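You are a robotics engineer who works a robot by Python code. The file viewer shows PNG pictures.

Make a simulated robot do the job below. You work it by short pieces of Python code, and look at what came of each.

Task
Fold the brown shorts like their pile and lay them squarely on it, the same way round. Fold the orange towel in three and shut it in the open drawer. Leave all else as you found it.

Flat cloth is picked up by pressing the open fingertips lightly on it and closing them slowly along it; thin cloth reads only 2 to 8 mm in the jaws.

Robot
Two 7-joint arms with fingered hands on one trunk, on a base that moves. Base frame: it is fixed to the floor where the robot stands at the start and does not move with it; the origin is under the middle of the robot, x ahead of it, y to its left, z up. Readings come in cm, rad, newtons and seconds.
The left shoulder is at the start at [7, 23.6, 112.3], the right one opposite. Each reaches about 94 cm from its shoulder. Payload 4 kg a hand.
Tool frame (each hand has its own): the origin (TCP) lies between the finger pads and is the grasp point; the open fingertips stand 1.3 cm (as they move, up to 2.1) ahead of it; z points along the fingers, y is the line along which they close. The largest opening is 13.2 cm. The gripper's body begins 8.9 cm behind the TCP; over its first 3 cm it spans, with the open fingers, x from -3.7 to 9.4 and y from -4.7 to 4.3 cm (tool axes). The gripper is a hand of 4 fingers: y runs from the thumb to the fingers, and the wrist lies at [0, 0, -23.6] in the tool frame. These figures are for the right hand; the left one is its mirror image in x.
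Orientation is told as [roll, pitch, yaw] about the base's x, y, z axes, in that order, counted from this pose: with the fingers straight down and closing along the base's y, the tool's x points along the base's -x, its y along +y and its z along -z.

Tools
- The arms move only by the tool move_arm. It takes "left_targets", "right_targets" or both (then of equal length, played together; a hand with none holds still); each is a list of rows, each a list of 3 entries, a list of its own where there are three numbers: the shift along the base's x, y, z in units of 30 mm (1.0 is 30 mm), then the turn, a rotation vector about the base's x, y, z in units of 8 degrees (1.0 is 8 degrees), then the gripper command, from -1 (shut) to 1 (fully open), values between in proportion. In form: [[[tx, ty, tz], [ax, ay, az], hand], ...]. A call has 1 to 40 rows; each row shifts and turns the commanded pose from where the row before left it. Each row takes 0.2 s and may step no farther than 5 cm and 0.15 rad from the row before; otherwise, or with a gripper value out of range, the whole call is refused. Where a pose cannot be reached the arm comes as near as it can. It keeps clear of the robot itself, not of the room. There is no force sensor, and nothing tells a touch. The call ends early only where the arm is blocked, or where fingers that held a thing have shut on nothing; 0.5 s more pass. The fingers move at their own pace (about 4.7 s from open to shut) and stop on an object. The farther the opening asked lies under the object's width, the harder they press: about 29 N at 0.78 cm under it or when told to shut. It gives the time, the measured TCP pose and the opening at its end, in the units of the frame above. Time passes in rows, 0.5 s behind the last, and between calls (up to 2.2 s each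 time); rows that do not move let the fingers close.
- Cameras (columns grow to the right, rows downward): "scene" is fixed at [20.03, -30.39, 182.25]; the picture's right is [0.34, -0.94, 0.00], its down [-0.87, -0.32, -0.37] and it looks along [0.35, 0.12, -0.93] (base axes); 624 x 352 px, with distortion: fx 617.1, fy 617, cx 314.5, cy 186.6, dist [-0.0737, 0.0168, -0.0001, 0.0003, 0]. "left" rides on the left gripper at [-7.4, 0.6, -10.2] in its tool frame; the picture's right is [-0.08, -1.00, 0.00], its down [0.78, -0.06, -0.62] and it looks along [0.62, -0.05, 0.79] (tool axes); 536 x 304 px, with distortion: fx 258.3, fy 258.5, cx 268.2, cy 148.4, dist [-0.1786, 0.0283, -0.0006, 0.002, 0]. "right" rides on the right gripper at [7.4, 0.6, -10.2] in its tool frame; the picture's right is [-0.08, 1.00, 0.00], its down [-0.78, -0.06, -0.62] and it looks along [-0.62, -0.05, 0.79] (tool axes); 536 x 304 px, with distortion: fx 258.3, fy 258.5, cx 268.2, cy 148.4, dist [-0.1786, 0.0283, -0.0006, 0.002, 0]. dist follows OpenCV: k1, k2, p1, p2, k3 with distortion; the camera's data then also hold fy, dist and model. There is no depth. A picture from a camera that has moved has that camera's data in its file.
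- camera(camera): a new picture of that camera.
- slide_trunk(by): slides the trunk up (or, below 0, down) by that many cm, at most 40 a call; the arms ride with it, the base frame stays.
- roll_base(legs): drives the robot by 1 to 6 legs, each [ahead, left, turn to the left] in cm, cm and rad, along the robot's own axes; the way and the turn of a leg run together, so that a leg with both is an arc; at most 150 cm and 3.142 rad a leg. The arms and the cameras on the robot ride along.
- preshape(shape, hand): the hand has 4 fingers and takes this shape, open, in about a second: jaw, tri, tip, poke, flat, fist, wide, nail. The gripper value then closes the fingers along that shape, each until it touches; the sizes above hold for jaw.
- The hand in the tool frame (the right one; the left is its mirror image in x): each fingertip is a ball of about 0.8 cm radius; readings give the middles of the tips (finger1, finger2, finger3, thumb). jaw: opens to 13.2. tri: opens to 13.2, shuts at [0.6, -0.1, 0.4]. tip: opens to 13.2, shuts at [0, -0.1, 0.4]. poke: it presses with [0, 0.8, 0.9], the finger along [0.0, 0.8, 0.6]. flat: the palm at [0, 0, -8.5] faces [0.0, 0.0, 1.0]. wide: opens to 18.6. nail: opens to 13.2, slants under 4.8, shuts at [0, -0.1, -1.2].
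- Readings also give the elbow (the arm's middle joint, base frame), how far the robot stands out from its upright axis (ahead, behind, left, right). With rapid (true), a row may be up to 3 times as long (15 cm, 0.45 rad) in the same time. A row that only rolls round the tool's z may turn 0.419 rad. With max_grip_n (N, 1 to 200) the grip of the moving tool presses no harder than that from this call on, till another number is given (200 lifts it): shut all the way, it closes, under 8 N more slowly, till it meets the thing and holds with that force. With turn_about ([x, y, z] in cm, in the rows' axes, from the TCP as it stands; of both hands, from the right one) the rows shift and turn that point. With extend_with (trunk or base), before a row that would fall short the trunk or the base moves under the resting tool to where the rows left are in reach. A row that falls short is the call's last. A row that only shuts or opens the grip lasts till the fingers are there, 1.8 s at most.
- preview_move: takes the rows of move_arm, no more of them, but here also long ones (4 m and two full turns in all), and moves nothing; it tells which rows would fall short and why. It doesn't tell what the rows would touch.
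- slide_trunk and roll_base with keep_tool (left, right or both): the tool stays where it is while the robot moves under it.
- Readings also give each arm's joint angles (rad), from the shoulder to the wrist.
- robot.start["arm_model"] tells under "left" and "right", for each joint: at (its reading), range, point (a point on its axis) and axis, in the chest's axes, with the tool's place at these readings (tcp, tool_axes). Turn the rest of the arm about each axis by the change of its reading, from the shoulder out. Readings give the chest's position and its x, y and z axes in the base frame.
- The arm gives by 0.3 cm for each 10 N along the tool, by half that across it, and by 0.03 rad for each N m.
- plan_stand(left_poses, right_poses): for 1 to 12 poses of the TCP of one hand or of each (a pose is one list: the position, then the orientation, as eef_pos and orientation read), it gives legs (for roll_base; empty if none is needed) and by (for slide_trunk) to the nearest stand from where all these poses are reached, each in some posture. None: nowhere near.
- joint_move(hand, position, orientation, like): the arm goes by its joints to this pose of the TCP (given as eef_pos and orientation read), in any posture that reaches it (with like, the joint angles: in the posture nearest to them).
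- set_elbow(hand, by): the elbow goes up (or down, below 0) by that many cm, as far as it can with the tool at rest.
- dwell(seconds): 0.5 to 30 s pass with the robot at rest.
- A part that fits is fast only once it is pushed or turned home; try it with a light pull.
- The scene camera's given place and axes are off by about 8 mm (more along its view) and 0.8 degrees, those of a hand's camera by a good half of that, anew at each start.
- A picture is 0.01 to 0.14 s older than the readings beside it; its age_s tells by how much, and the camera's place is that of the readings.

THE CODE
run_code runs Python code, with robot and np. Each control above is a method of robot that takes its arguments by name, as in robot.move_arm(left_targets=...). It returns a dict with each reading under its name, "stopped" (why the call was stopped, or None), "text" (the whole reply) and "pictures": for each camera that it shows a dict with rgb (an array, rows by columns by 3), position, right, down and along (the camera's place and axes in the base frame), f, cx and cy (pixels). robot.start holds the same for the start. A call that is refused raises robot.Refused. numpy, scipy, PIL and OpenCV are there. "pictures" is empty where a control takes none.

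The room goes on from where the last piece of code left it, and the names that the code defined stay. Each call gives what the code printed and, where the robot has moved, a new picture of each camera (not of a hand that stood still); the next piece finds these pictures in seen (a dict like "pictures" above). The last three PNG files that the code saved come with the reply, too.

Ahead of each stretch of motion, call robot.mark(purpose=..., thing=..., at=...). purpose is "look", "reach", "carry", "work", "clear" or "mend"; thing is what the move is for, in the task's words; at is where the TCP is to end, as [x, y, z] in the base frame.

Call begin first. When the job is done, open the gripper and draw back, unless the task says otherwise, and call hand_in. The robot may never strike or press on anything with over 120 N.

Request:
begin()

```text
The code runs in /workdir/runs/start0.
t: 0.0
left_eef_pos: [55.27, 7.6, 88.94]
left_orientation: [0.005, 0.005, -0.002]
left_grip_width: 13.18
left_shape: jaw
left_fingertips: [[-2.42, 7.4, 0.48], [-0.01, 7.4, 0.5], [2.36, 7.39, 0.54], [0.01, -7.6, 0.39]]
left_joint angles: [2.093, 0.257, -2.1, 1.618, -1.169, 0.487, -1.82]
left_elbow: [37.51, 29.69, 128.09]
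right_eef_pos: [52.88, -40.92, 92.97]
right_orientation: [0.009, 0.004, -0.002]
right_grip_width: 13.18
right_shape: jaw
right_fingertips: [[2.31, 7.35, 0.45], [-0.02, 7.39, 0.44], [-2.27, 7.38, 0.55], [-0.02, -7.44, 0.42]]
right_joint angles: [-0.684, 2.306, 0.578, 1.677, -1.25, 0.522, 0.642]
right_elbow: [24.59, -48.22, 129.72]
trunk travel left (down, up): [-60.2, 33.8]
robot x, y, heading: [0.16, -0.09, 0.001]
stands out: [66.0, 29.0, 37.0, 56.0]
chest position: [0.4, -0.12, 112.28]
chest axes: [[1.0, 0.0, -0.0038], [0.0, 1.0, 0.0012], [0.0038, -0.0012, 1.0]]
at 0 s; pictures: scene, right, left
```

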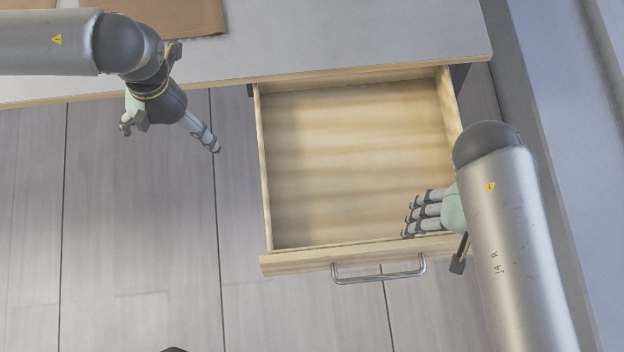

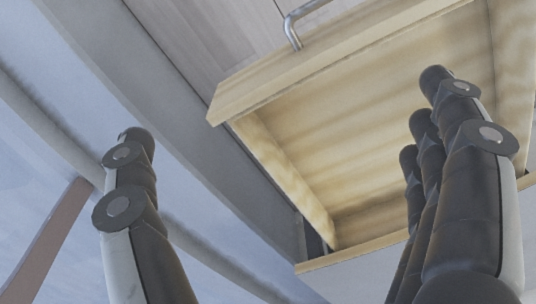

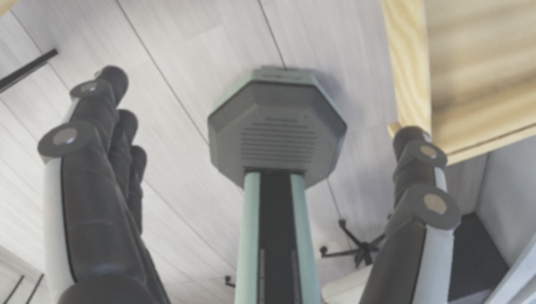

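```python
import numpy as np, cv2, json
from PIL import Image
s=robot.start
for k,v in s.items():
    if k not in('pictures',): print(k, ':', v)
for k,p in s['pictures'].items():
    print(k,{a:(b if a!='rgb' else b.shape) for a,b in p.items()})
def save(name,rgb,sc=2):
    Image.fromarray(rgb).resize((int(rgb.shape[1]*sc),int(rgb.shape[0]*sc)),Image.LANCZOS).save(name)
for k,p in s['pictures'].items(): save(k+'.png',p['rgb'])
print([m for m in dir(robot) if not m.startswith('_')])
```

```text
stopped : None
text : t: 0.0
left_eef_pos: [55.27, 7.6, 88.94]
left_orientation: [0.005, 0.005, -0.002]
left_grip_width: 13.18
left_shape: jaw
left_fingertips: [[-2.42, 7.4, 0.48], [-0.01, 7.4, 0.5], [2.36, 7.39, 0.54], [0.01, -7.6, 0.39]]
left_joint angles: [2.093, 0.257, -2.1, 1.618, -1.169, 0.487, -1.82]
left_elbow: [37.51, 29.69, 128.09]
right_eef_pos: [52.88, -40.92, 92.97]
right_orientation: [0.009, 0.004, -0.002]
right_grip_width: 13.18
right_shape: jaw
right_fingertips: [[2.31, 7.35, 0.45], [-0.02, 7.39, 0.44], [-2.27, 7.38, 0.55], [-0.02, -7.44, 0.42]]
right_joint angles: [-0.684, 2.306, 0.578, 1.677, -1.25, 0.522, 0.642]
right_elbow: [24.59, -48.22, 129.72]
trunk travel left (down, up): [-60.2, 33.8]
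robot x, y, heading: [0.16, -0.09, 0.001]
stands out: [66.0, 29.0, 37.0, 56.0]
chest position: [0.4, -0.12, 112.28]
chest axes: [[1.0, 0.0, -0.0038], [0.0, 1.0, 0.0012], [0.0038, -0.0012, 1.0]]
t : 0.0
left_eef_pos : [55.27, 7.6, 88.94]
left_orientation : [0.005, 0.005, -0.002]
left_grip_width : 13.18
left_shape : jaw
left_fingertips : [[-2.42, 7.4, 0.48], [-0.01, 7.4, 0.5], [2.36, 7.39, 0.54], [0.01, -7.6, 0.39]]
left_joint angles : [2.093, 0.257, -2.1, 1.618, -1.169, 0.487, -1.82]
left_elbow : [37.51, 29.69, 128.09]
right_eef_pos : [52.88, -40.92, 92.97]
right_orientation : [0.009, 0.004, -0.002]
right_grip_width : 13.18
right_shape : jaw
right_fingertips : [[2.31, 7.35, 0.45], [-0.02, 7.39, 0.44], [-2.27, 7.38, 0.55], [-0.02, -7.44, 0.42]]
right_joint angles : [-0.684, 2.306, 0.578, 1.677, -1.25, 0.522, 0.642]
right_elbow : [24.59, -48.22, 129.72]
trunk travel left (down, up) : [-60.2, 33.8]
robot x, y, heading : [0.16, -0.09, 0.001]
stands out : [66.0, 29.0, 37.0, 56.0]
chest position : [0.4, -0.12, 112.28]
chest axes : [[1.0, 0.0, -0.0038], [0.0, 1.0, 0.0012], [0.0038, -0.0012, 1.0]]
arm_model : {'left': {'at': [2.093, 0.25569, -2.09893, 1.61722, -1.16989, 0.48642, -1.81985], 'range': [[-1.15192, 2.96706], [-0.40143, 2.56563], [-2.56563, 2.56563], [0.03491, 2.51327], [-1.46608, 1.46608], [-2.00713, 2.00713], [-3.00197, 3.00197]], 'point': [[6.58, 16.36, 0.03], [6.58, 23.68, 0.03], [15.3, 26.33, 5.08], [37.03, 29.87, 15.87], [51.0, 6.81, 7.61], [54.57, 7.73, 0.69], [54.58, 7.75, -4.81]], 'axis': [[0.0, -1.0, 0.0012], [-0.5021, 0.001, 0.8648], [-0.8367, -0.2535, -0.4855], [0.3235, 0.4865, -0.8116], [-0.8563, -0.2144, -0.4699], [-0.2445, 0.9696, 0.0031], [-0.0019, -0.0036, 1.0]], 'slides': [False, False, False, False, False, False, False], 'tcp': [54.61, 7.82, -22.95],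 'tool_axes': [[-1.0, 0.0021, -0.0019], [0.0021, 1.0, 0.0036], [0.0019, 0.0036, -1.0]]}, 'right': {'at': [-0.68452, 2.3061, 0.57858, 1.67744, -1.24931, 0.52255, 0.6428], 'range': [[-1.15192, 2.96706], [-0.40143, 2.56563], [-2.56563, 2.56563], [0.03491, 2.51327], [-1.46608, 1.46608], [-2.00713, 2.00713], [-3.00197, 3.00197]], 'point': [[6.58, -16.09, 0.07], [6.58, -23.42, 0.08], [10.98, -31.14, 5.52], [24.08, -48.01, 17.55], [49.68, -37.78, 11.64], [52.06, -40.87, 4.83], [52.08, -40.83, -0.67]], 'axis': [[0.0, -1.0, 0.0012], [-0.7771, 0.0007, 0.6294], [0.4222, -0.7411, 0.5221], [-0.0341, 0.5626, 0.826], [0.5161, -0.6979, 0.4966], [0.8012, 0.5983, 0.0081], [0.0048, 0.0072, -1.0]], 'slides': [False, False, False, False, False, False, False], 'tcp': [52.17, -40.7, -18.8], 'tool_axes': [[-1.0, 0.0013, -0.0048], [0.0013, 1.0, 0.0072], [0.0048, 0.0072, -1.0]]}}
scene {'position': array([ 20.03, -30.39, 182.25]), 'right': array([ 0.339 , -0.9408,  0.    ]), 'down': array([-0.8749, -0.3152, -0.3677]), 'along': array([ 0.3459,  0.1246, -0.9299]), 'f': 617.1, 'cx': 314.5, 'cy': 186.6, 'fy': 617.0, 'dist': array([-0.0737,  0.0168, -0.0001,  0.0003,  0.    ]), 'model': 'radial', 'age_s': 0.055, 'rgb': (352, 624, 3)}
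right {'position': array([ 45.51, -40.35, 103.16]), 'right': array([0.0785, 0.9968, 0.0086]), 'down': array([ 0.7867, -0.0672,  0.6137]), 'along': array([ 0.6123, -0.0414, -0.7896]), 'f': 258.3, 'cx': 268.2, 'cy': 148.4, 'fy': 258.5, 'dist': array([-0.1786,  0.0283, -0.0006,  0.002 ,  0.    ]), 'model': 'radial', 'age_s': 0.018, 'rgb': (304, 536, 3)}
left {'position': array([62.87,  8.07, 99.03]), 'right': array([ 0.0753, -0.9971, -0.0058]), 'down': array([-0.7813, -0.0626,  0.621 ]), 'along': array([-0.6195, -0.0423, -0.7838]), 'f': 258.3, 'cx': 268.2, 'cy': 148.4, 'fy': 258.5, 'dist': array([-0.1786,  0.0283, -0.0006,  0.002 ,  0.    ]), 'model': 'radial', 'age_s': 0.036, 'rgb': (304, 536, 3)}
['Refused', 'start']
at 0 s; pictures: scene.png, right.png, left.png
```

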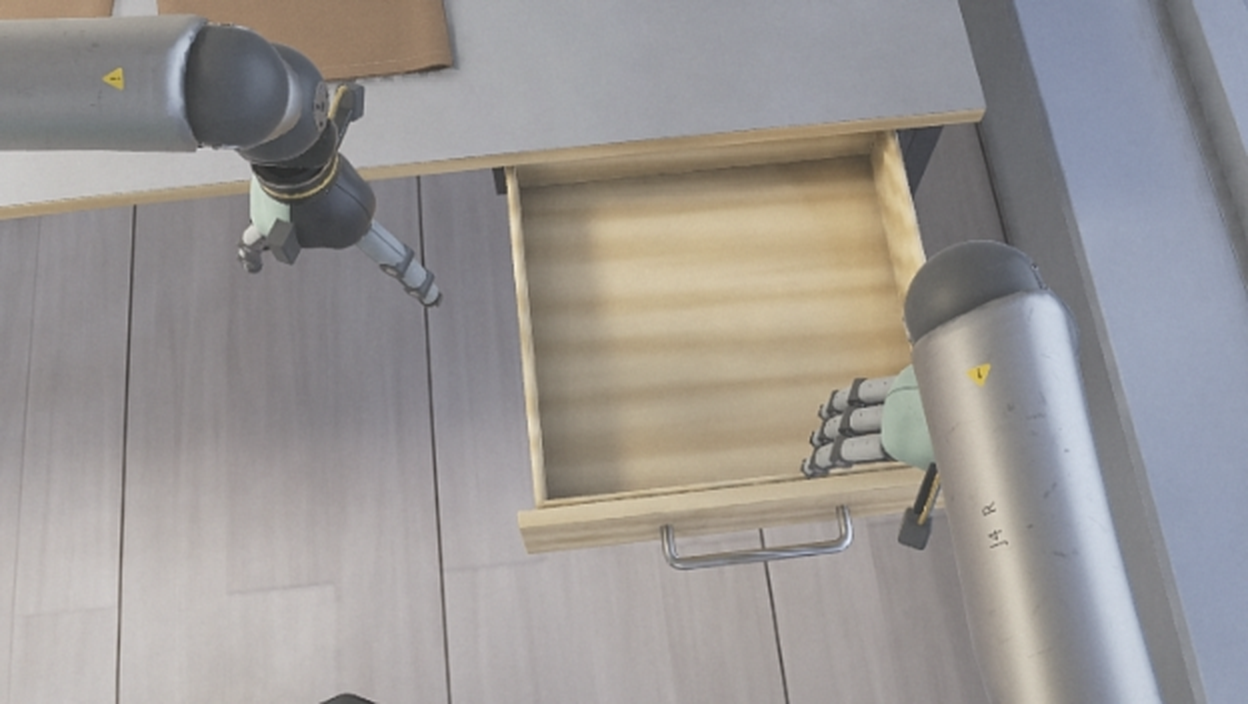

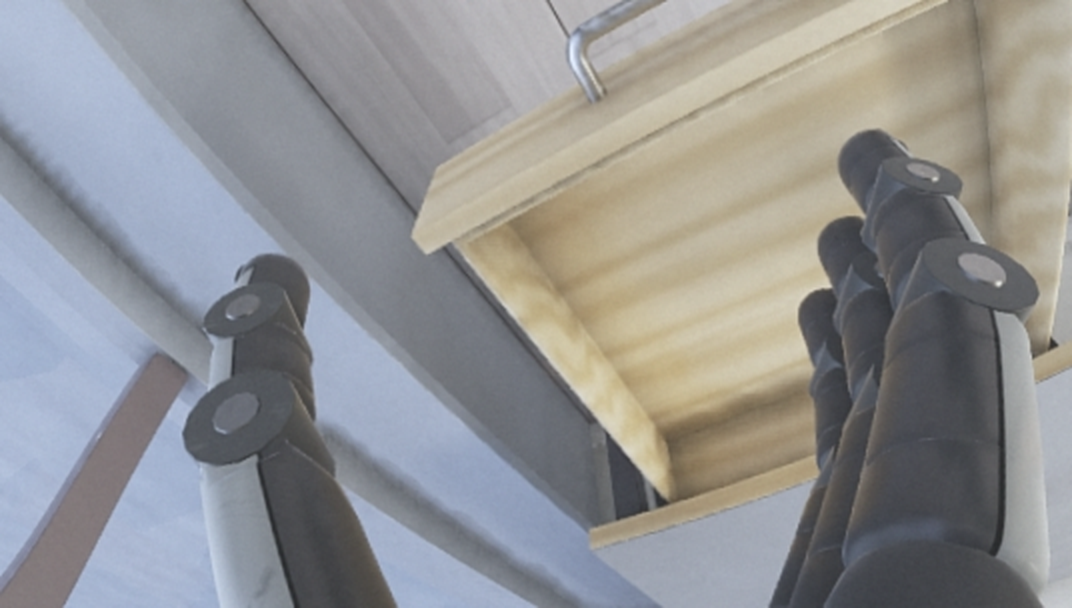

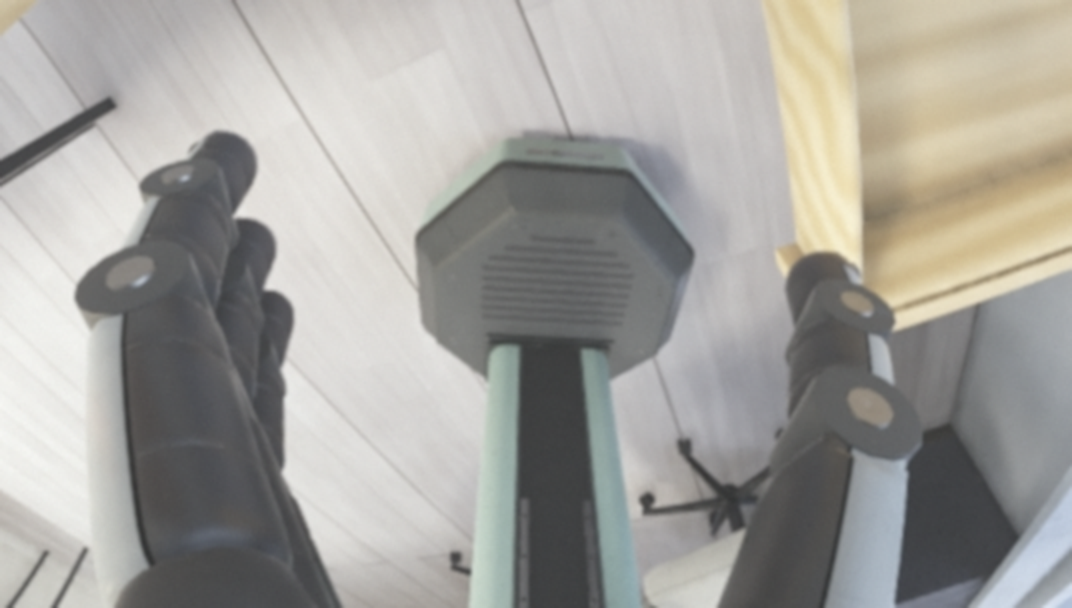

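```python
from scipy.spatial.transform import Rotation as Rot
def Kof(p): return np.array([[p['f'],0,p['cx']],[0,p.get('fy',p['f']),p['cy']],[0,0,1.]])
def Rof(p): return np.array([p['right'],p['down'],p['along']],float)
def ray(p,u,v):
    q=cv2.undistortPointsIter(np.array([[[u,v]]],float),Kof(p),np.array(p['dist'],float),None,None,(cv2.TERM_CRITERIA_COUNT|cv2.TERM_CRITERIA_EPS,100,1e-9))[0,0]
    d=Rof(p).T@np.array([q[0],q[1],1]); return np.array(p['position'],float),d/np.linalg.norm(d)
def onz(p,u,v,z):
    o,d=ray(p,u,v); return o+d*(z-o[2])/d[2]
def proj(p,P):
    P=np.atleast_2d(np.array(P,float)); c=(P-p['position'])@Rof(p).T
    x=c[:,0]/c[:,2]; y=c[:,1]/c[:,2]; k1,k2,p1,p2,k3=p['dist']; r2=x*x+y*y
    f=1+k1*r2+k2*r2**2+k3*r2**3
    xd=x*f+2*p1*x*y+p2*(r2+2*x*x); yd=y*f+p1*(r2+2*y*y)+2*p2*x*y
    return np.stack([xd*p['f']+p['cx'],yd*p.get('fy',p['f'])+p['cy']],1)
def tri(*obs):
    A=np.zeros((3,3));b=np.zeros(3);L=[]
    for p,u,v in obs:
        o,d=ray(p,u,v);M=np.eye(3)-np.outer(d,d);A+=M;b+=M@o;L.append((o,M))
    X=np.linalg.solve(A,b); return X.round(2),[round(float(np.linalg.norm(M@(X-o))),2) for o,M in L]
np.set_printoptions(precision=2,suppress=True)
S0=s['pictures']['scene'];R0=s['pictures']['right'];L0=s['pictures']['left']
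print('table corner top',tri((S0,492,54.5),(R0,295,274)))
print('table corner bot',tri((S0,490.5,60.5),(R0,294.5,265)))
print('handle right root',tri((S0,421,254),(R0,298,49)))
print('drawer front left top',tri((S0,259,256),(L0,447,164)))
def crop(name,p,x0,y0,x1,y1,sc=5):
    im=Image.fromarray(p['rgb'][y0:y1,x0:x1]).resize(((x1-x0)*sc,(y1-y0)*sc),Image.BICUBIC); im.save(name)
for z in (72,75,78):
    print(z,[onz(S0,u,v,z) for u,v in [(492,54.5),(0,103.5),(227,32),(0,0),(623,0)]])
```

```text
table corner top (array([ 96.24, -39.41,  79.69]), [0.67, 0.67])
table corner bot (array([ 96.1 , -39.5 ,  77.81]), [0.81, 0.81])
handle right root (array([ 52.46, -38.05,  80.21]), [0.04, 0.04])
drawer front left top (array([ 44.6 , -12.93,  78.39]), [1.79, 1.79])
72 [array([102.13, -40.81,  72.  ]), array([56.36, 52.03, 72.  ]), array([88.26, 14.16, 72.  ]), array([79.49, 66.15, 72.  ]), array([126.84, -65.45,  72.  ])]
75 [array([ 99.9 , -40.52,  75.  ]), array([55.37, 49.78, 75.  ]), array([86.4 , 12.95, 75.  ]), array([77.88, 63.52, 75.  ]), array([123.93, -64.49,  75.  ])]
78 [array([ 97.66, -40.24,  78.  ]), array([54.38, 47.54, 78.  ]), array([84.54, 11.74, 78.  ]), array([76.26, 60.89, 78.  ]), array([121.03, -63.54,  78.  ])]
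at 0 s; pictures: none, as the robot has not moved
```

```python
print('leg foot',onz(L0,55,52,0), [onz(L0,0,87,z) for z in (0,20,40,60)])
for z in(74,76,78,80):
    a=onz(S0,492,54.5,z);b=onz(S0,0,103.5,z);d=(b-a)[:2];d/=np.linalg.norm(d);n=np.array([d[1],-d[0]])
    print(z,np.degrees(np.arctan2(n[1],n[0])),a[:2]@n,a[:2]@d)
print('base outline',[onz(L0,u,v,25) for u,v in[(208,120),(347,128),(252,72),(312,74)]])
crop('a.png',S0,230,40,500,300,4)
crop('b.png',R0,190,0,536,304,3)
crop('c.png',L0,336,0,536,200,4)
```

```text
leg foot [ 31.01 100.81   0.  ] [array([ 14.2 , 147.33,   0.  ]), array([ 24.03, 119.21,  20.  ]), array([33.86, 91.08, 40.  ]), array([43.69, 62.96, 60.  ])]
74 26.245413525117442 72.30523319970212 -80.93783629406467
76 26.245413525117446 71.0529628158898 -80.1096941525744
78 26.245413525117446 69.80069243207748 -79.28155201108414
80 26.245413525117446 68.54842204826517 -78.45340986959388
base outline [array([15.02, 25.48, 25.  ]), array([ 15.59, -22.63,  25.  ]), array([33.14, 11.14, 25.  ]), array([33.99, -6.94, 25.  ])]
at 0 s; pictures: a.png, b.png, c.png
```

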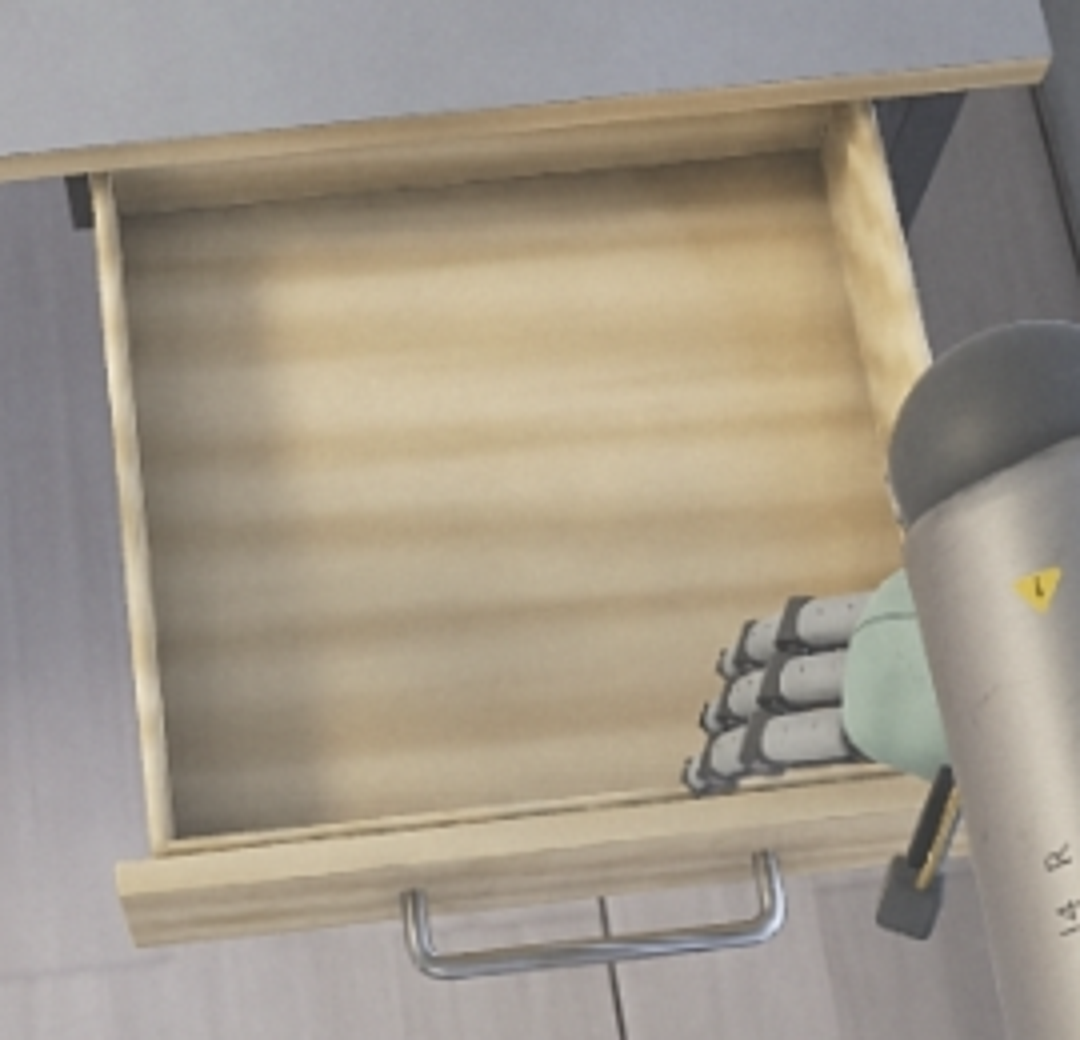

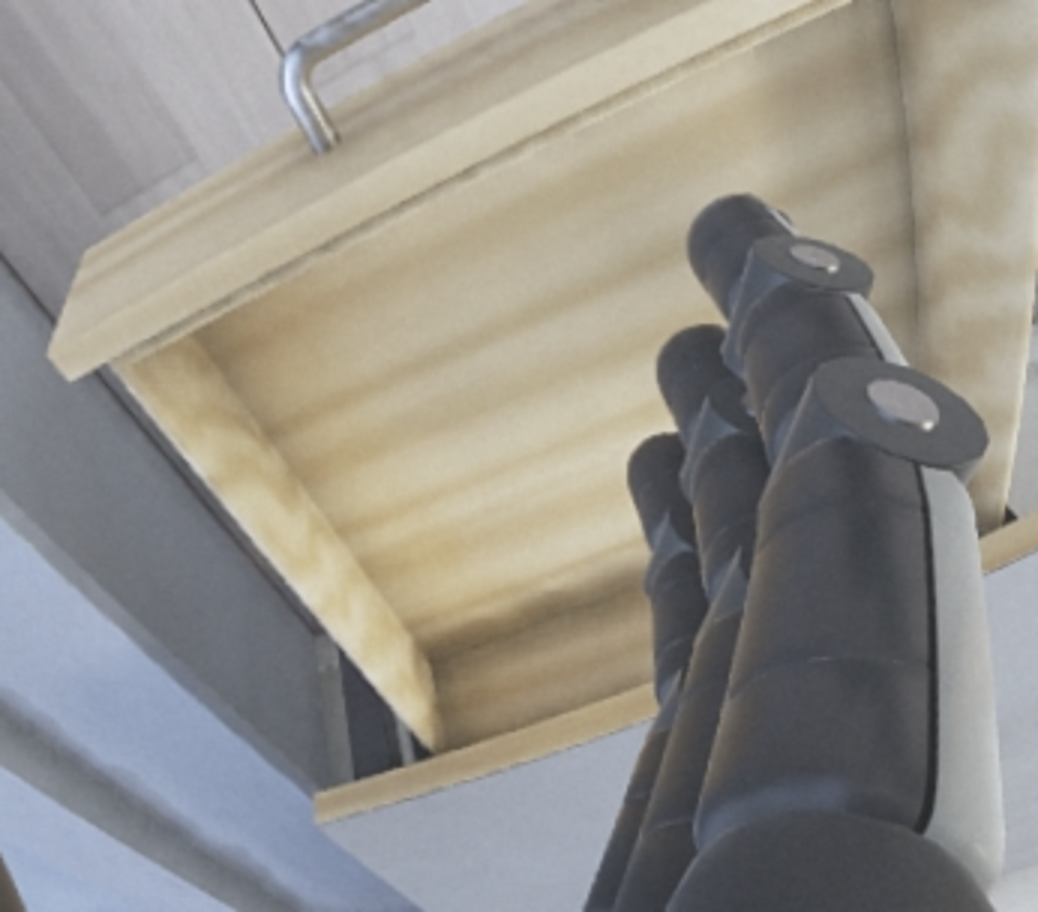

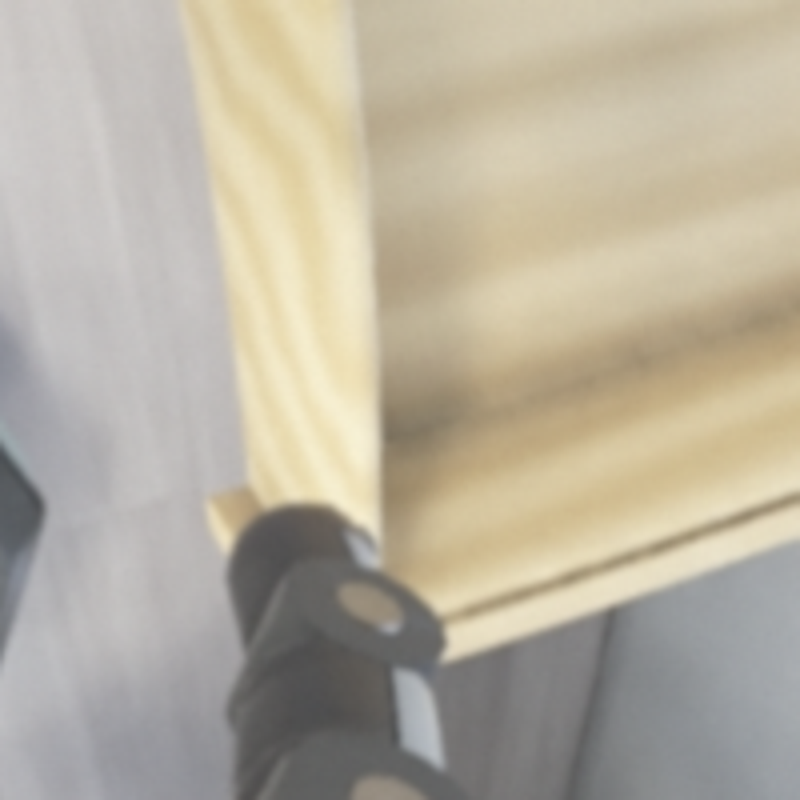

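```python
TH=np.radians(26.2)
def leg_to(r,X,Y,H):
    x,y,h=r
    d=np.array([X-x,Y-y]);c,s_=np.cos(h),np.sin(h);d=np.array([c*d[0]+s_*d[1],-s_*d[0]+c*d[1]]);t=H-h
    if abs(t)<1e-4: return [float(d[0]),float(d[1]),float(t)]
    V=np.array([[np.sin(t),-(1-np.cos(t))],[1-np.cos(t),np.sin(t)]])/t
    a=np.linalg.solve(V,d);return [float(a[0]),float(a[1]),float(t)]
X,Y=31*np.cos(TH),31*np.sin(TH)
lg=leg_to(s['robot x, y, heading'],X,Y,TH);print(lg)
robot.mark(purpose='reach',thing='brown shorts',at=[X+46,Y+31,89])
r=robot.roll_base(legs=[lg]);print(r['text'])
for k,p in r['pictures'].items(): print(k,p['position'],p['along'])
```

```text
[30.32374845683604, 7.197353958032553, 0.4562762640225143]
t: 3.0
left_eef_pos: [73.91, 44.51, 88.95]
left_orientation: [0.007, 0.007, 0.452]
left_grip_width: 13.18
left_shape: jaw
left_fingertips: [[-2.42, 7.4, 0.48], [-0.01, 7.4, 0.5], [2.36, 7.39, 0.54], [0.01, -7.6, 0.39]]
left_joint angles: [2.093, 0.255, -2.1, 1.616, -1.171, 0.487, -1.82]
left_elbow: [48.3, 56.6, 128.1]
right_eef_pos: [93.05, -0.15, 93.02]
right_orientation: [0.01, 0.004, 0.452]
right_grip_width: 13.18
right_shape: jaw
right_fingertips: [[2.31, 7.35, 0.45], [-0.02, 7.39, 0.44], [-2.27, 7.38, 0.55], [-0.02, -7.44, 0.42]]
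right_joint angles: [-0.684, 2.306, 0.578, 1.677, -1.25, 0.525, 0.642]
right_elbow: [70.8, -19.11, 129.72]
trunk travel left (down, up): [-60.2, 33.8]
robot x, y, heading: [27.79, 13.47, 0.455]
stands out: [66.0, 29.0, 37.0, 57.0]
chest position: [28.05, 13.48, 112.3]
chest axes: [[0.8988, 0.4384, -0.0036], [-0.4384, 0.8988, 0.0012], [0.0037, 0.0005, 1.0]]
at 3 s; pictures: scene, right, left
```

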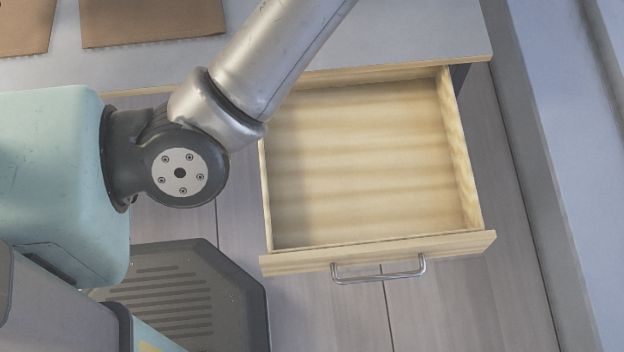

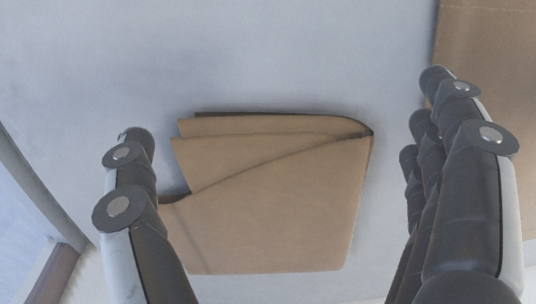

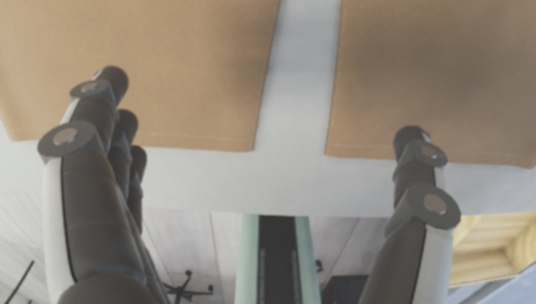

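```python
S1=seen['scene'];R1=seen['right'];L1=seen['left']
for k,p in seen.items(): print(k,p['position'],p['along'])
save('a.png',R1['rgb'][::-1,::-1].copy(),3)
crop('b.png',S1,0,0,260,120,5)
save('c.png',L1['rgb'],3)
```

```text
scene [ 20.03 -30.39 182.25] [ 0.35  0.12 -0.93]
right [ 86.24  -2.89 103.19] [ 0.57  0.23 -0.79]
left [80.56 48.17 99.03] [-0.54 -0.31 -0.78]
at 3 s; pictures: a.png, b.png, c.png
```

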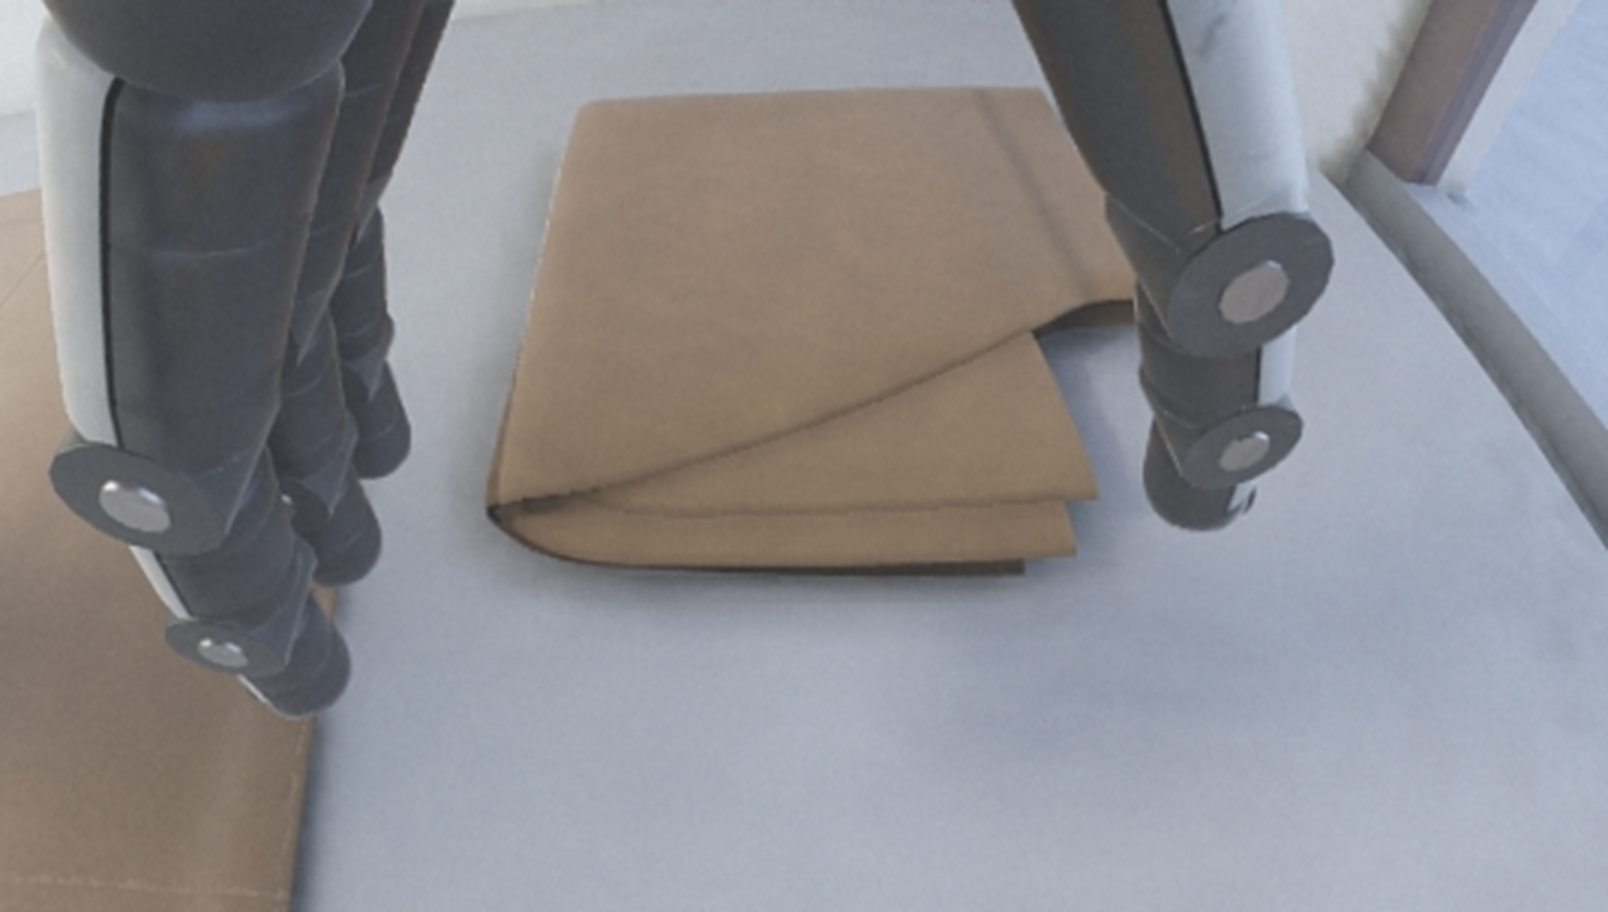

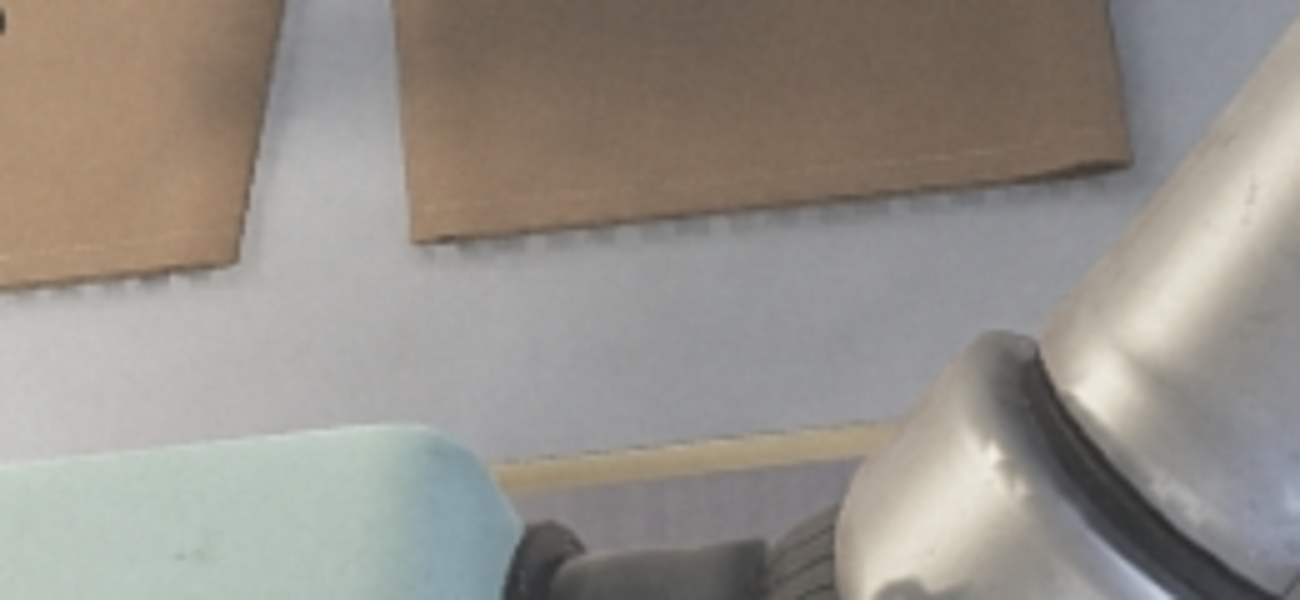

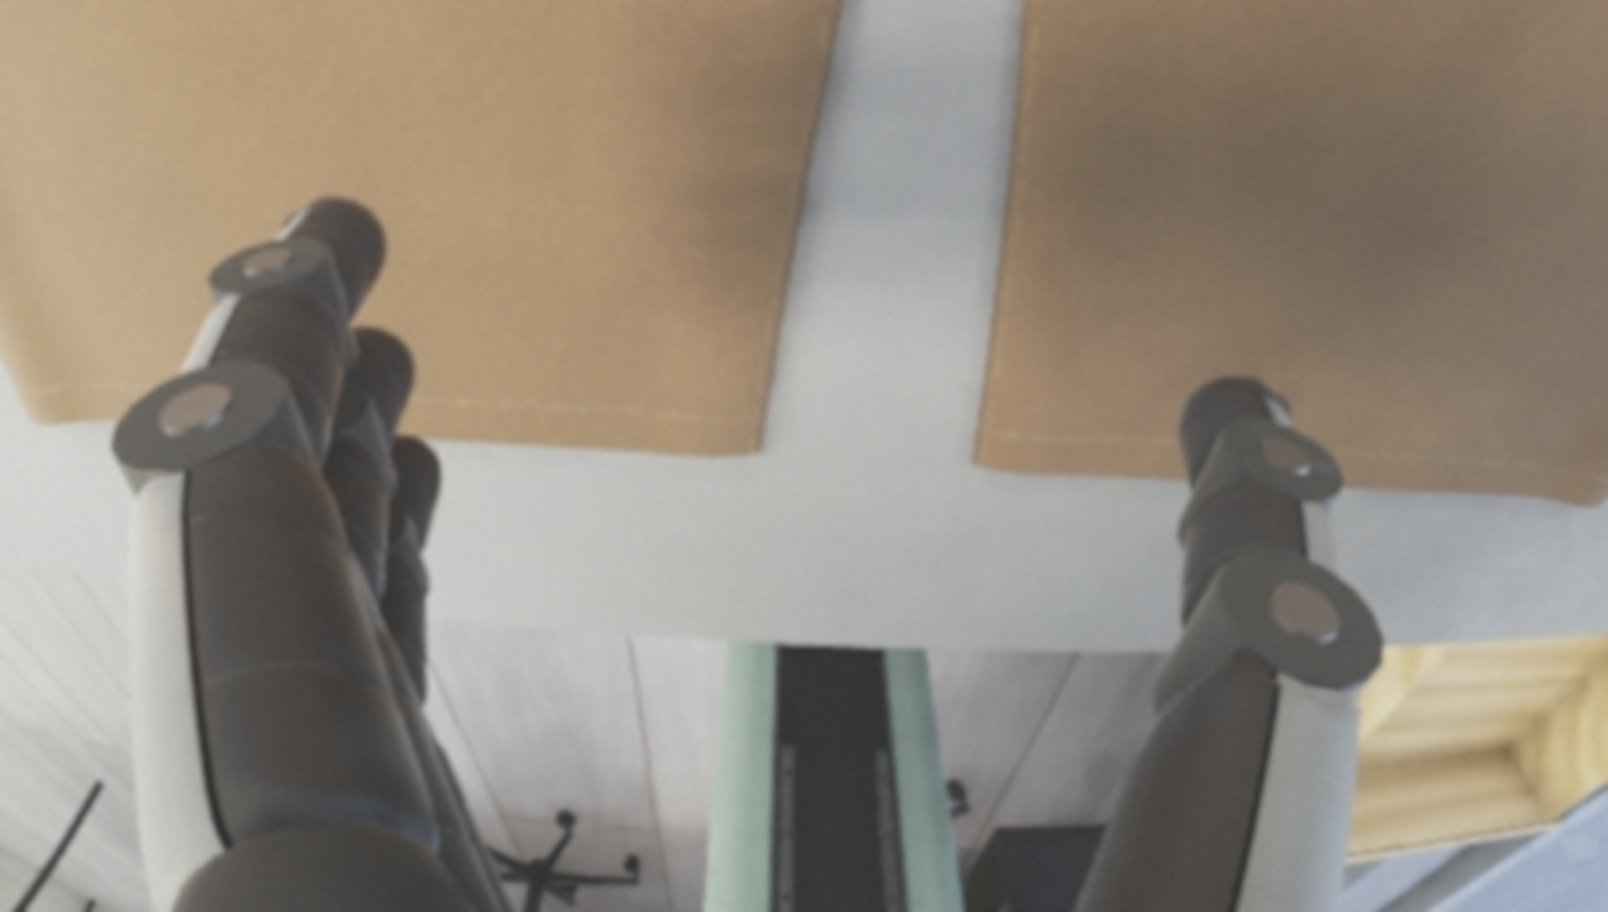

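```python
print(tri((S1,47.2,52.2),(L1,253,151)))
print(tri((S1,82,48.2),(L1,324.5,154)))
print(tri((S1,225.7,32.2),(L1,534,167)))
# table frame (u ahead, v left), same origin as the base frame
CT,ST=np.cos(TH),np.sin(TH)
RT=np.array([[CT,-ST,0],[ST,CT,0],[0,0,1.]])
def toT(P): return np.array(P,float)@RT
def toB(P): return np.array(P,float)@RT.T
for z in (74,75,76,77,78):
    print(z,'edge L1',toT(onz(L1,280,215,z)),'edge R0',toT(onz(R0,295,274,z)),'S',toT(onz(S0,492,54.5,z)),toT(onz(S0,0,103.5,z)))
def ortho(p,z,u0,u1,v0,v1,ppc=10,grid=5):
    us=u1-(np.arange(int((u1-u0)*ppc))+.5)/ppc; vs=v1-(np.arange(int((v1-v0)*ppc))+.5)/ppc
    U,V=np.meshgrid(us,vs,indexing='ij');P=toB(np.stack([U,V,np.full_like(U,z)],-1).reshape(-1,3))
    c=(P-p['position'])@Rof(p).T;q=proj(p,P)
    bad=(c[:,2]<1)|(np.hypot(c[:,0],c[:,1])>1.75*c[:,2]);q[bad]=-100
    q=q.reshape(*U.shape,2).astype(np.float32)
    im=cv2.remap(p['rgb'],q[...,0],q[...,1],cv2.INTER_CUBIC)
    if grid:
        ov=im.copy()
        for u in np.arange(np.ceil(u0/grid)*grid,u1,grid):
            y=int((u1-u)*ppc);cv2.line(ov,(0,y),(im.shape[1],y),(0,255,255),1)
        for v in np.arange(np.ceil(v0/grid)*grid,v1,grid):
            x=int((v1-v)*ppc);cv2.line(ov,(x,0),(x,im.shape[0]),(0,255,255),1)
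        im=cv2.addWeighted(ov,.22,im,.78,0)
        for u in np.arange(np.ceil(u0/grid)*grid,u1,grid): cv2.putText(im,'%d'%u,(2,int((u1-u)*ppc)+4),0,.4,(255,0,0),1)
        for v in np.arange(np.ceil(v0/grid)*grid,v1,grid): cv2.putText(im,'%d'%v,(int((v1-v)*ppc)-8,12),0,.4,(255,0,0),1)
    return im
Image.fromarray(ortho(R1,78,65,145,-85,5,10)).save('a.png')
Image.fromarray(ortho(L1,76,60,100,-40,60,10)).save('b.png')
Image.fromarray(ortho(S1,76,25,115,-95,25,8)).save('c.png')
```

```text
(array([66.84, 42.19, 80.82]), [0.27, 0.27])
(array([69.95, 36.21, 80.74]), [0.12, 0.12])
(array([82.38, 10.87, 80.7 ]), [0.32, 0.32])
74 edge L1 [60.48  3.58 74.  ] edge R0 [ 80.08 -82.17  74.  ] S [ 72.37 -80.88  74.  ] [72.29 20.75 74.  ]
75 edge L1 [61.8   3.75 75.  ] edge R0 [ 78.13 -81.29  75.  ] S [ 71.74 -80.47  75.  ] [71.66 20.22 75.  ]
76 edge L1 [63.12  3.91 76.  ] edge R0 [ 76.17 -80.4   76.  ] S [ 71.12 -80.05  76.  ] [71.04 19.7  76.  ]
77 edge L1 [64.44  4.07 77.  ] edge R0 [ 74.21 -79.51  77.  ] S [ 70.49 -79.64  77.  ] [70.41 19.17 77.  ]
78 edge L1 [65.76  4.23 78.  ] edge R0 [ 72.26 -78.62  78.  ] S [ 69.86 -79.23  78.  ] [69.79 18.65 78.  ]
at 3 s; pictures: a.png, b.png, c.png
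```

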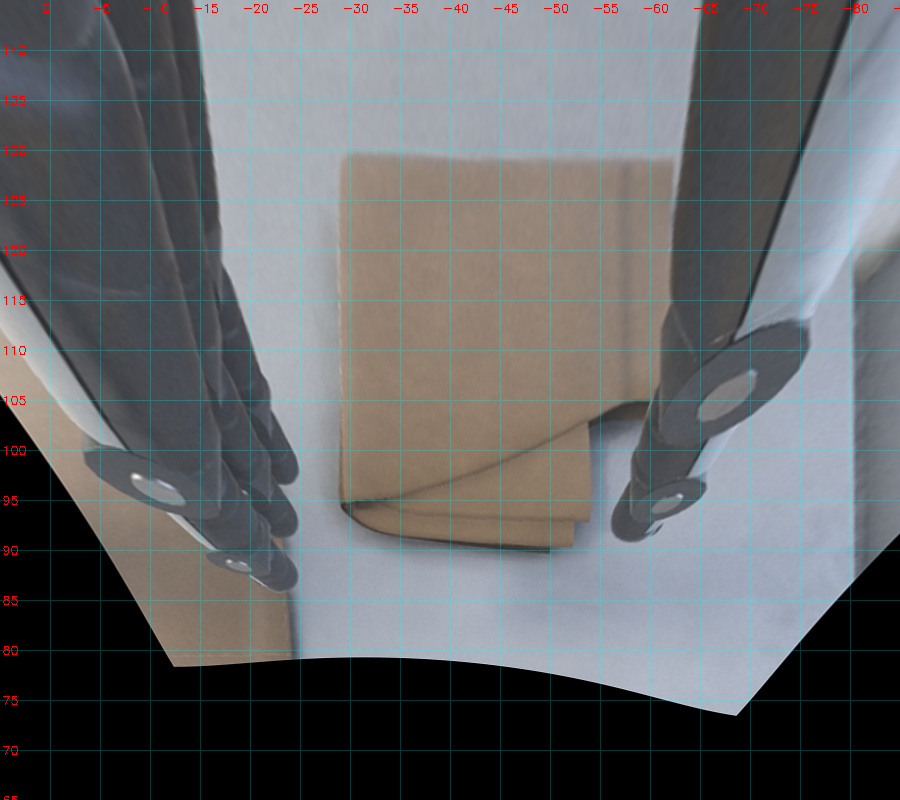

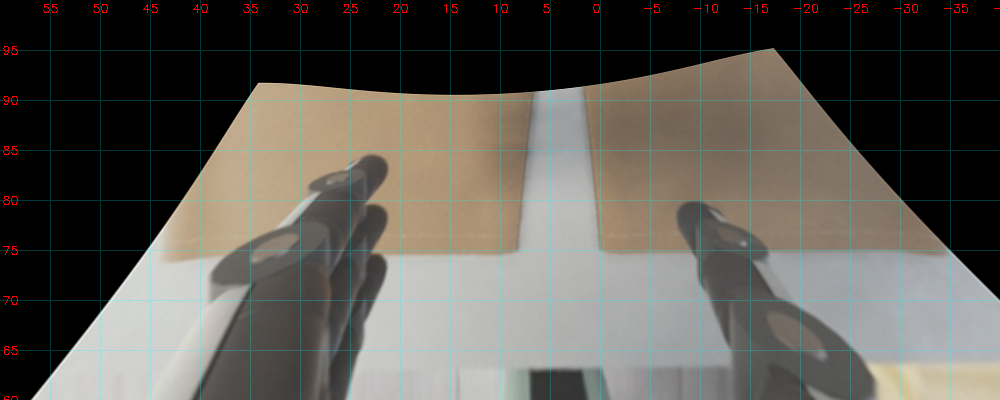

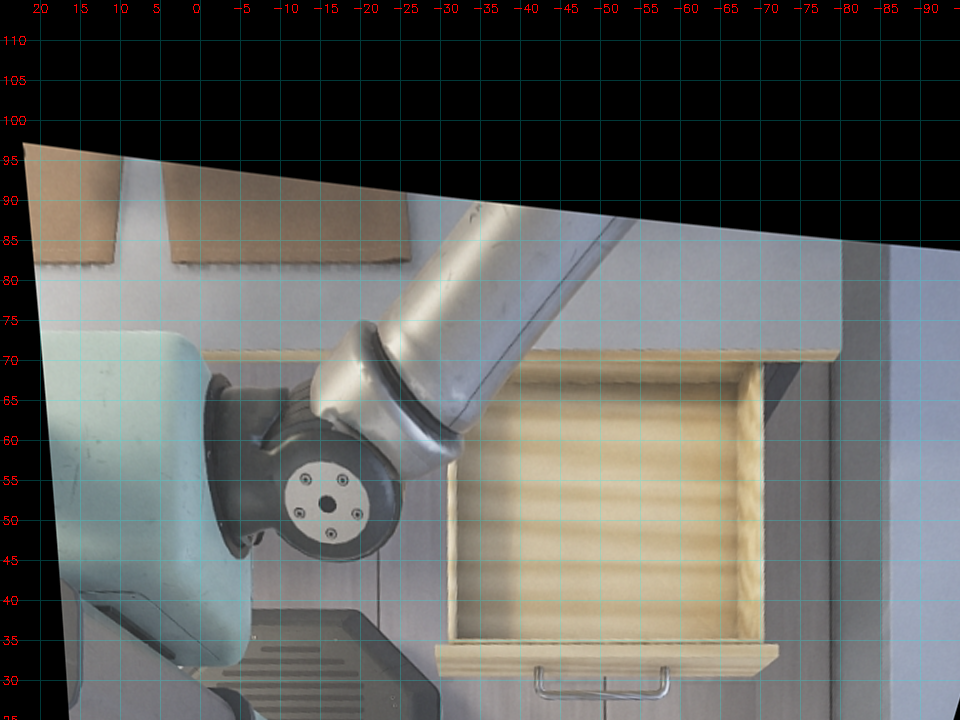

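```python
from scipy.optimize import least_squares
from scipy.spatial.transform import Slerp
R_DOWN=np.diag([-1.,1.,-1.])
def ori2R(o): return Rot.from_euler('xyz',o).as_matrix()@R_DOWN
def R2ori(R): return Rot.from_matrix(R@R_DOWN.T).as_euler('xyz')
AM=s['arm_model']
def fk(h,q,full=False):
    m=AM[h];R=np.eye(3);t=np.zeros(3);pts=[]
    for i in range(7):
        a=np.array(m['axis'][i],float);a/=np.linalg.norm(a);p=np.array(m['point'][i]);pts.append(R@p+t)
        Ri=Rot.from_rotvec(a*(q[i]-m['at'][i])).as_matrix()
        t=R@(p-Ri@p)+t;R=R@Ri
    P=R@np.array(m['tcp'])+t;Q=R@np.array(m['tool_axes']).T
    return (P,Q,pts) if full else (P,Q)
last=r
def pose(h,rr=None):
    rr=rr or last
    return toT(rr[h+'_eef_pos']),RT.T@ori2R(rr[h+'_orientation'])
def RTool(yaw,tilt=0,tdir=0):
    # yaw in table frame (deg); fingers tilted by tilt (deg) toward direction tdir (deg, table frame)
    d=np.radians(tdir);ax=np.array([np.sin(d),-np.cos(d),0])
    return Rot.from_rotvec(ax*np.radians(tilt)).as_matrix()@Rot.from_euler('z',yaw,degrees=True).as_matrix()@R_DOWN
def ik(h,P,R,stand,q0,w=0.02):
    # stand=(u,v,heading deg in table frame, chest z)
    Rc=Rot.from_euler('z',stand[2],degrees=True).as_matrix();c=np.array([stand[0],stand[1],stand[3]])
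    Pc=Rc.T@(np.array(P)-c);Qc=Rc.T@R;rg=np.array(AM[h]['range']);q0=np.clip(q0,rg[:,0]+.06,rg[:,1]-.06)
    def f(q):
        p,Q=fk(h,q);return np.r_[p-Pc,30*Rot.from_matrix(Q@Qc.T).as_rotvec(),w*(q-q0)]
    o=least_squares(f,q0,bounds=(rg[:,0]+.05,rg[:,1]-.05));return o.x,np.linalg.norm(o.fun[:6])
G={'left':1.,'right':1.}
def interp(p0,R0,g0,wps):
    # wps: (pos,R,grip,nrows)
    out=[]
    for p,R,g,n in wps:
        p=p0 if p is None else np.array(p,float);R=R0 if R is None else R;g=g0 if g is None else g
        rv=Rot.from_matrix(R@R0.T).as_rotvec()
        for i in range(1,n+1):
            a=i/n;out.append((p0+(p-p0)*a,Rot.from_rotvec(rv*a).as_matrix()@R0,g0+(g-g0)*a))
        p0,R0,g0=p,R,g
    return out
def torows(p0,R0,path):
    rows=[]
    for p,R,g in path:
        d=toB(p-p0)/3;rv=np.degrees(toB(Rot.from_matrix(R@R0.T).as_rotvec()))/8
        rows.append([[float(x) for x in d],[float(x) for x in rv],float(np.clip(g,-1,1))]);p0,R0=p,R
    return rows
def show(rr):
    print('t',rr['t'],'stopped',rr['stopped'])
    for h in('left','right'):
        p,R=pose(h,rr);print(h,p,'ori',np.degrees(R2ori(R)),'w',rr[h+'_grip_width'],'q',np.array(rr[h+'_joint angles']),'elb',toT(rr[h+'_elbow']))
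        print('   tips',np.array(rr[h+'_fingertips']).tolist())
    x,y,hd=rr['robot x, y, heading'];print('base',toT([x,y,0])[:2],np.degrees(hd-TH).round(1),'chest z',rr['chest position'][2])
def mkargs(left=None,right=None,raw=False):
    a={};paths={}
    for h,w in(('left',left),('right',right)):
        if w is not None:
            p,R=pose(h);paths[h]=w if raw else interp(p,R,G[h],w)
    n=max(len(x) for x in paths.values())
    for h in paths:
        paths[h]=list(paths[h])+[paths[h][-1]]*(n-len(paths[h]));a[h+'_targets']=torows(*pose(h),paths[h])
    return a,paths
def prev(left=None,right=None,raw=False):
    a,_=mkargs(left,right,raw);rr=robot.preview_move(**a);print(rr['text']);return rr
def go(left=None,right=None,raw=False,**kw):
    global last
    a,paths=mkargs(left,right,raw);rr=robot.move_arm(**a,**kw);last=rr
    for h in paths: G[h]=paths[h][-1][2]
    show(rr)
    extra=[l for l in rr['text'].split('\n') if not any(l.startswith(k) for k in('t:','left_','right_','trunk travel','robot x','stands out','chest '))]
    if extra: print(extra)
    return rr
def mark(purpose,thing,P): robot.mark(purpose=purpose,thing=thing,at=[float(x) for x in toB(P)])
show(last)
print('column',tri((L0,245,172),(L0,245,172)) if 0 else [onz(L0,245,172,z) for z in(20,30,40)], [onz(L0,304,174,z) for z in(20,30,40)])
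prev(left=[([80,28,122],RTool(-80),1,12)],right=[([82,-28,124],RTool(10),1,12)])
```

```text
t 3.0 stopped None
left [85.97  7.31 88.95] ori [ 0.4  0.4 -0.3] w 13.18 q [ 2.09  0.26 -2.1   1.62 -1.17  0.49 -1.82] elb [ 68.33  29.46 128.1 ]
   tips [[-2.42, 7.4, 0.48], [-0.01, 7.4, 0.5], [2.36, 7.39, 0.54], [0.01, -7.6, 0.39]]
right [ 83.42 -41.22  93.02] ori [ 0.57  0.23 -0.3 ] w 13.18 q [-0.68  2.31  0.58  1.68 -1.25  0.53  0.64] elb [ 55.09 -48.41 129.72]
   tips [[2.31, 7.35, 0.45], [-0.02, 7.39, 0.44], [-2.27, 7.38, 0.55], [-0.02, -7.44, 0.42]]
base [30.88 -0.18] -0.1 chest z 112.3
column [array([-13.06,  12.62,  20.  ]), array([-3.45, 12.05, 30.  ]), array([ 6.16, 11.47, 40.  ])] [array([-12.22, -12.41,  20.  ]), array([-2.72, -9.82, 30.  ]), array([ 6.78, -7.23, 40.  ])]
left hand would fall short: row 9, 10, 11, 12 (row 9: joint 3, 7 at its end (1 is at the shoulder); short by 3.4 cm and 0.122 rad; the last pose is in reach with the trunk moved by 5.0 cm; with extend_with the robot looks for a place from which the rows are in reach)
right hand would fall short: row 7, 8, 9, 10, 11, 12 (row 7: joint 2, 5 at its end (1 is at the shoulder); short by 1.8 cm and 0.017 rad; the last pose is in reach with the trunk moved by 5.0 cm; with extend_with the robot looks for a place from which the rows are in reach)
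left fingertips at the last pose, as now bent (base frame): [[66.6, 63.0, 121.5], [65.3, 64.9, 121.5], [63.9, 66.7, 121.5], [53.2, 56.0, 121.6]]
right fingertips at the last pose, as now bent (base frame): [[79.6, 15.8, 123.6], [81.5, 17.1, 123.6], [83.3, 18.5, 123.6], [90.3, 5.1, 123.7]]
at 3 s; pictures: scene
```

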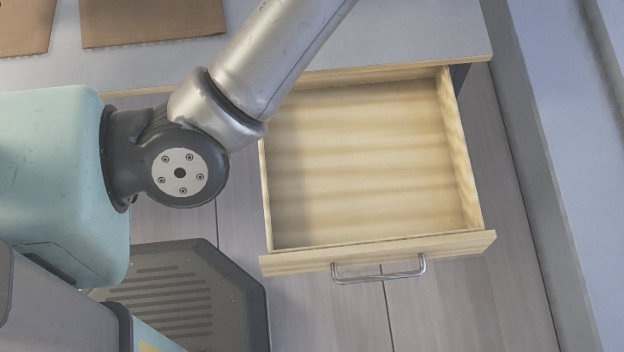

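```python
def yawpath(p0,p1,y0,y1,n,g=None,k=4):
    return [(np.array(p0)+(np.array(p1)-np.array(p0))*i/k,RTool(y0+(y1-y0)*i/k),g,n//k) for i in range(1,k+1)]
pl,_=pose('left');pr,_=pose('right')
for cz in(112.3,122,130):
    for h,P,y in(('left',[80,28,118],180),('right',[82,-35,118],0)):
        q,e=ik(h,P,RTool(y),(30.9,-.2,0,cz),np.array(last[h+'_joint angles'])+(np.array([0,0,0,0,0,0,2.5]) if h=='left' else 0));print(cz,h,q,round(e,2))
_=prev(left=yawpath(pl,[80,28,108],0,180,24),right=[([82,-35,108],RTool(0),1,24)])
```

```text
112.3 left [ 2.84  0.43 -2.52  1.6  -1.42  1.03  0.71] 2.18
112.3 right [-0.27  2.52  0.56  1.61 -1.42  0.89  0.59] 5.21
122 left [ 2.66  0.59 -2.38  1.73 -1.42  0.82  0.83] 0.0
122 right [-0.46  2.52  0.61  1.62 -1.42  0.81  0.62] 0.46
130 left [ 2.45  0.74 -2.22  1.85 -1.42  0.59  0.95] 0.0
130 right [-0.59  2.4   0.67  1.73 -1.34  0.64  0.75] 0.0
every row is in reach
left fingertips at the last pose, as now bent (base frame): [[60.6, 52.7, 107.5], [62.7, 53.8, 107.4], [64.7, 54.8, 107.4], [56.1, 67.2, 107.6]]
right fingertips at the last pose, as now bent (base frame): [[83.5, 10.5, 107.5], [85.6, 11.6, 107.5], [87.7, 12.6, 107.5], [92.2, -1.8, 107.6]]
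at 3 s; pictures: scene
```

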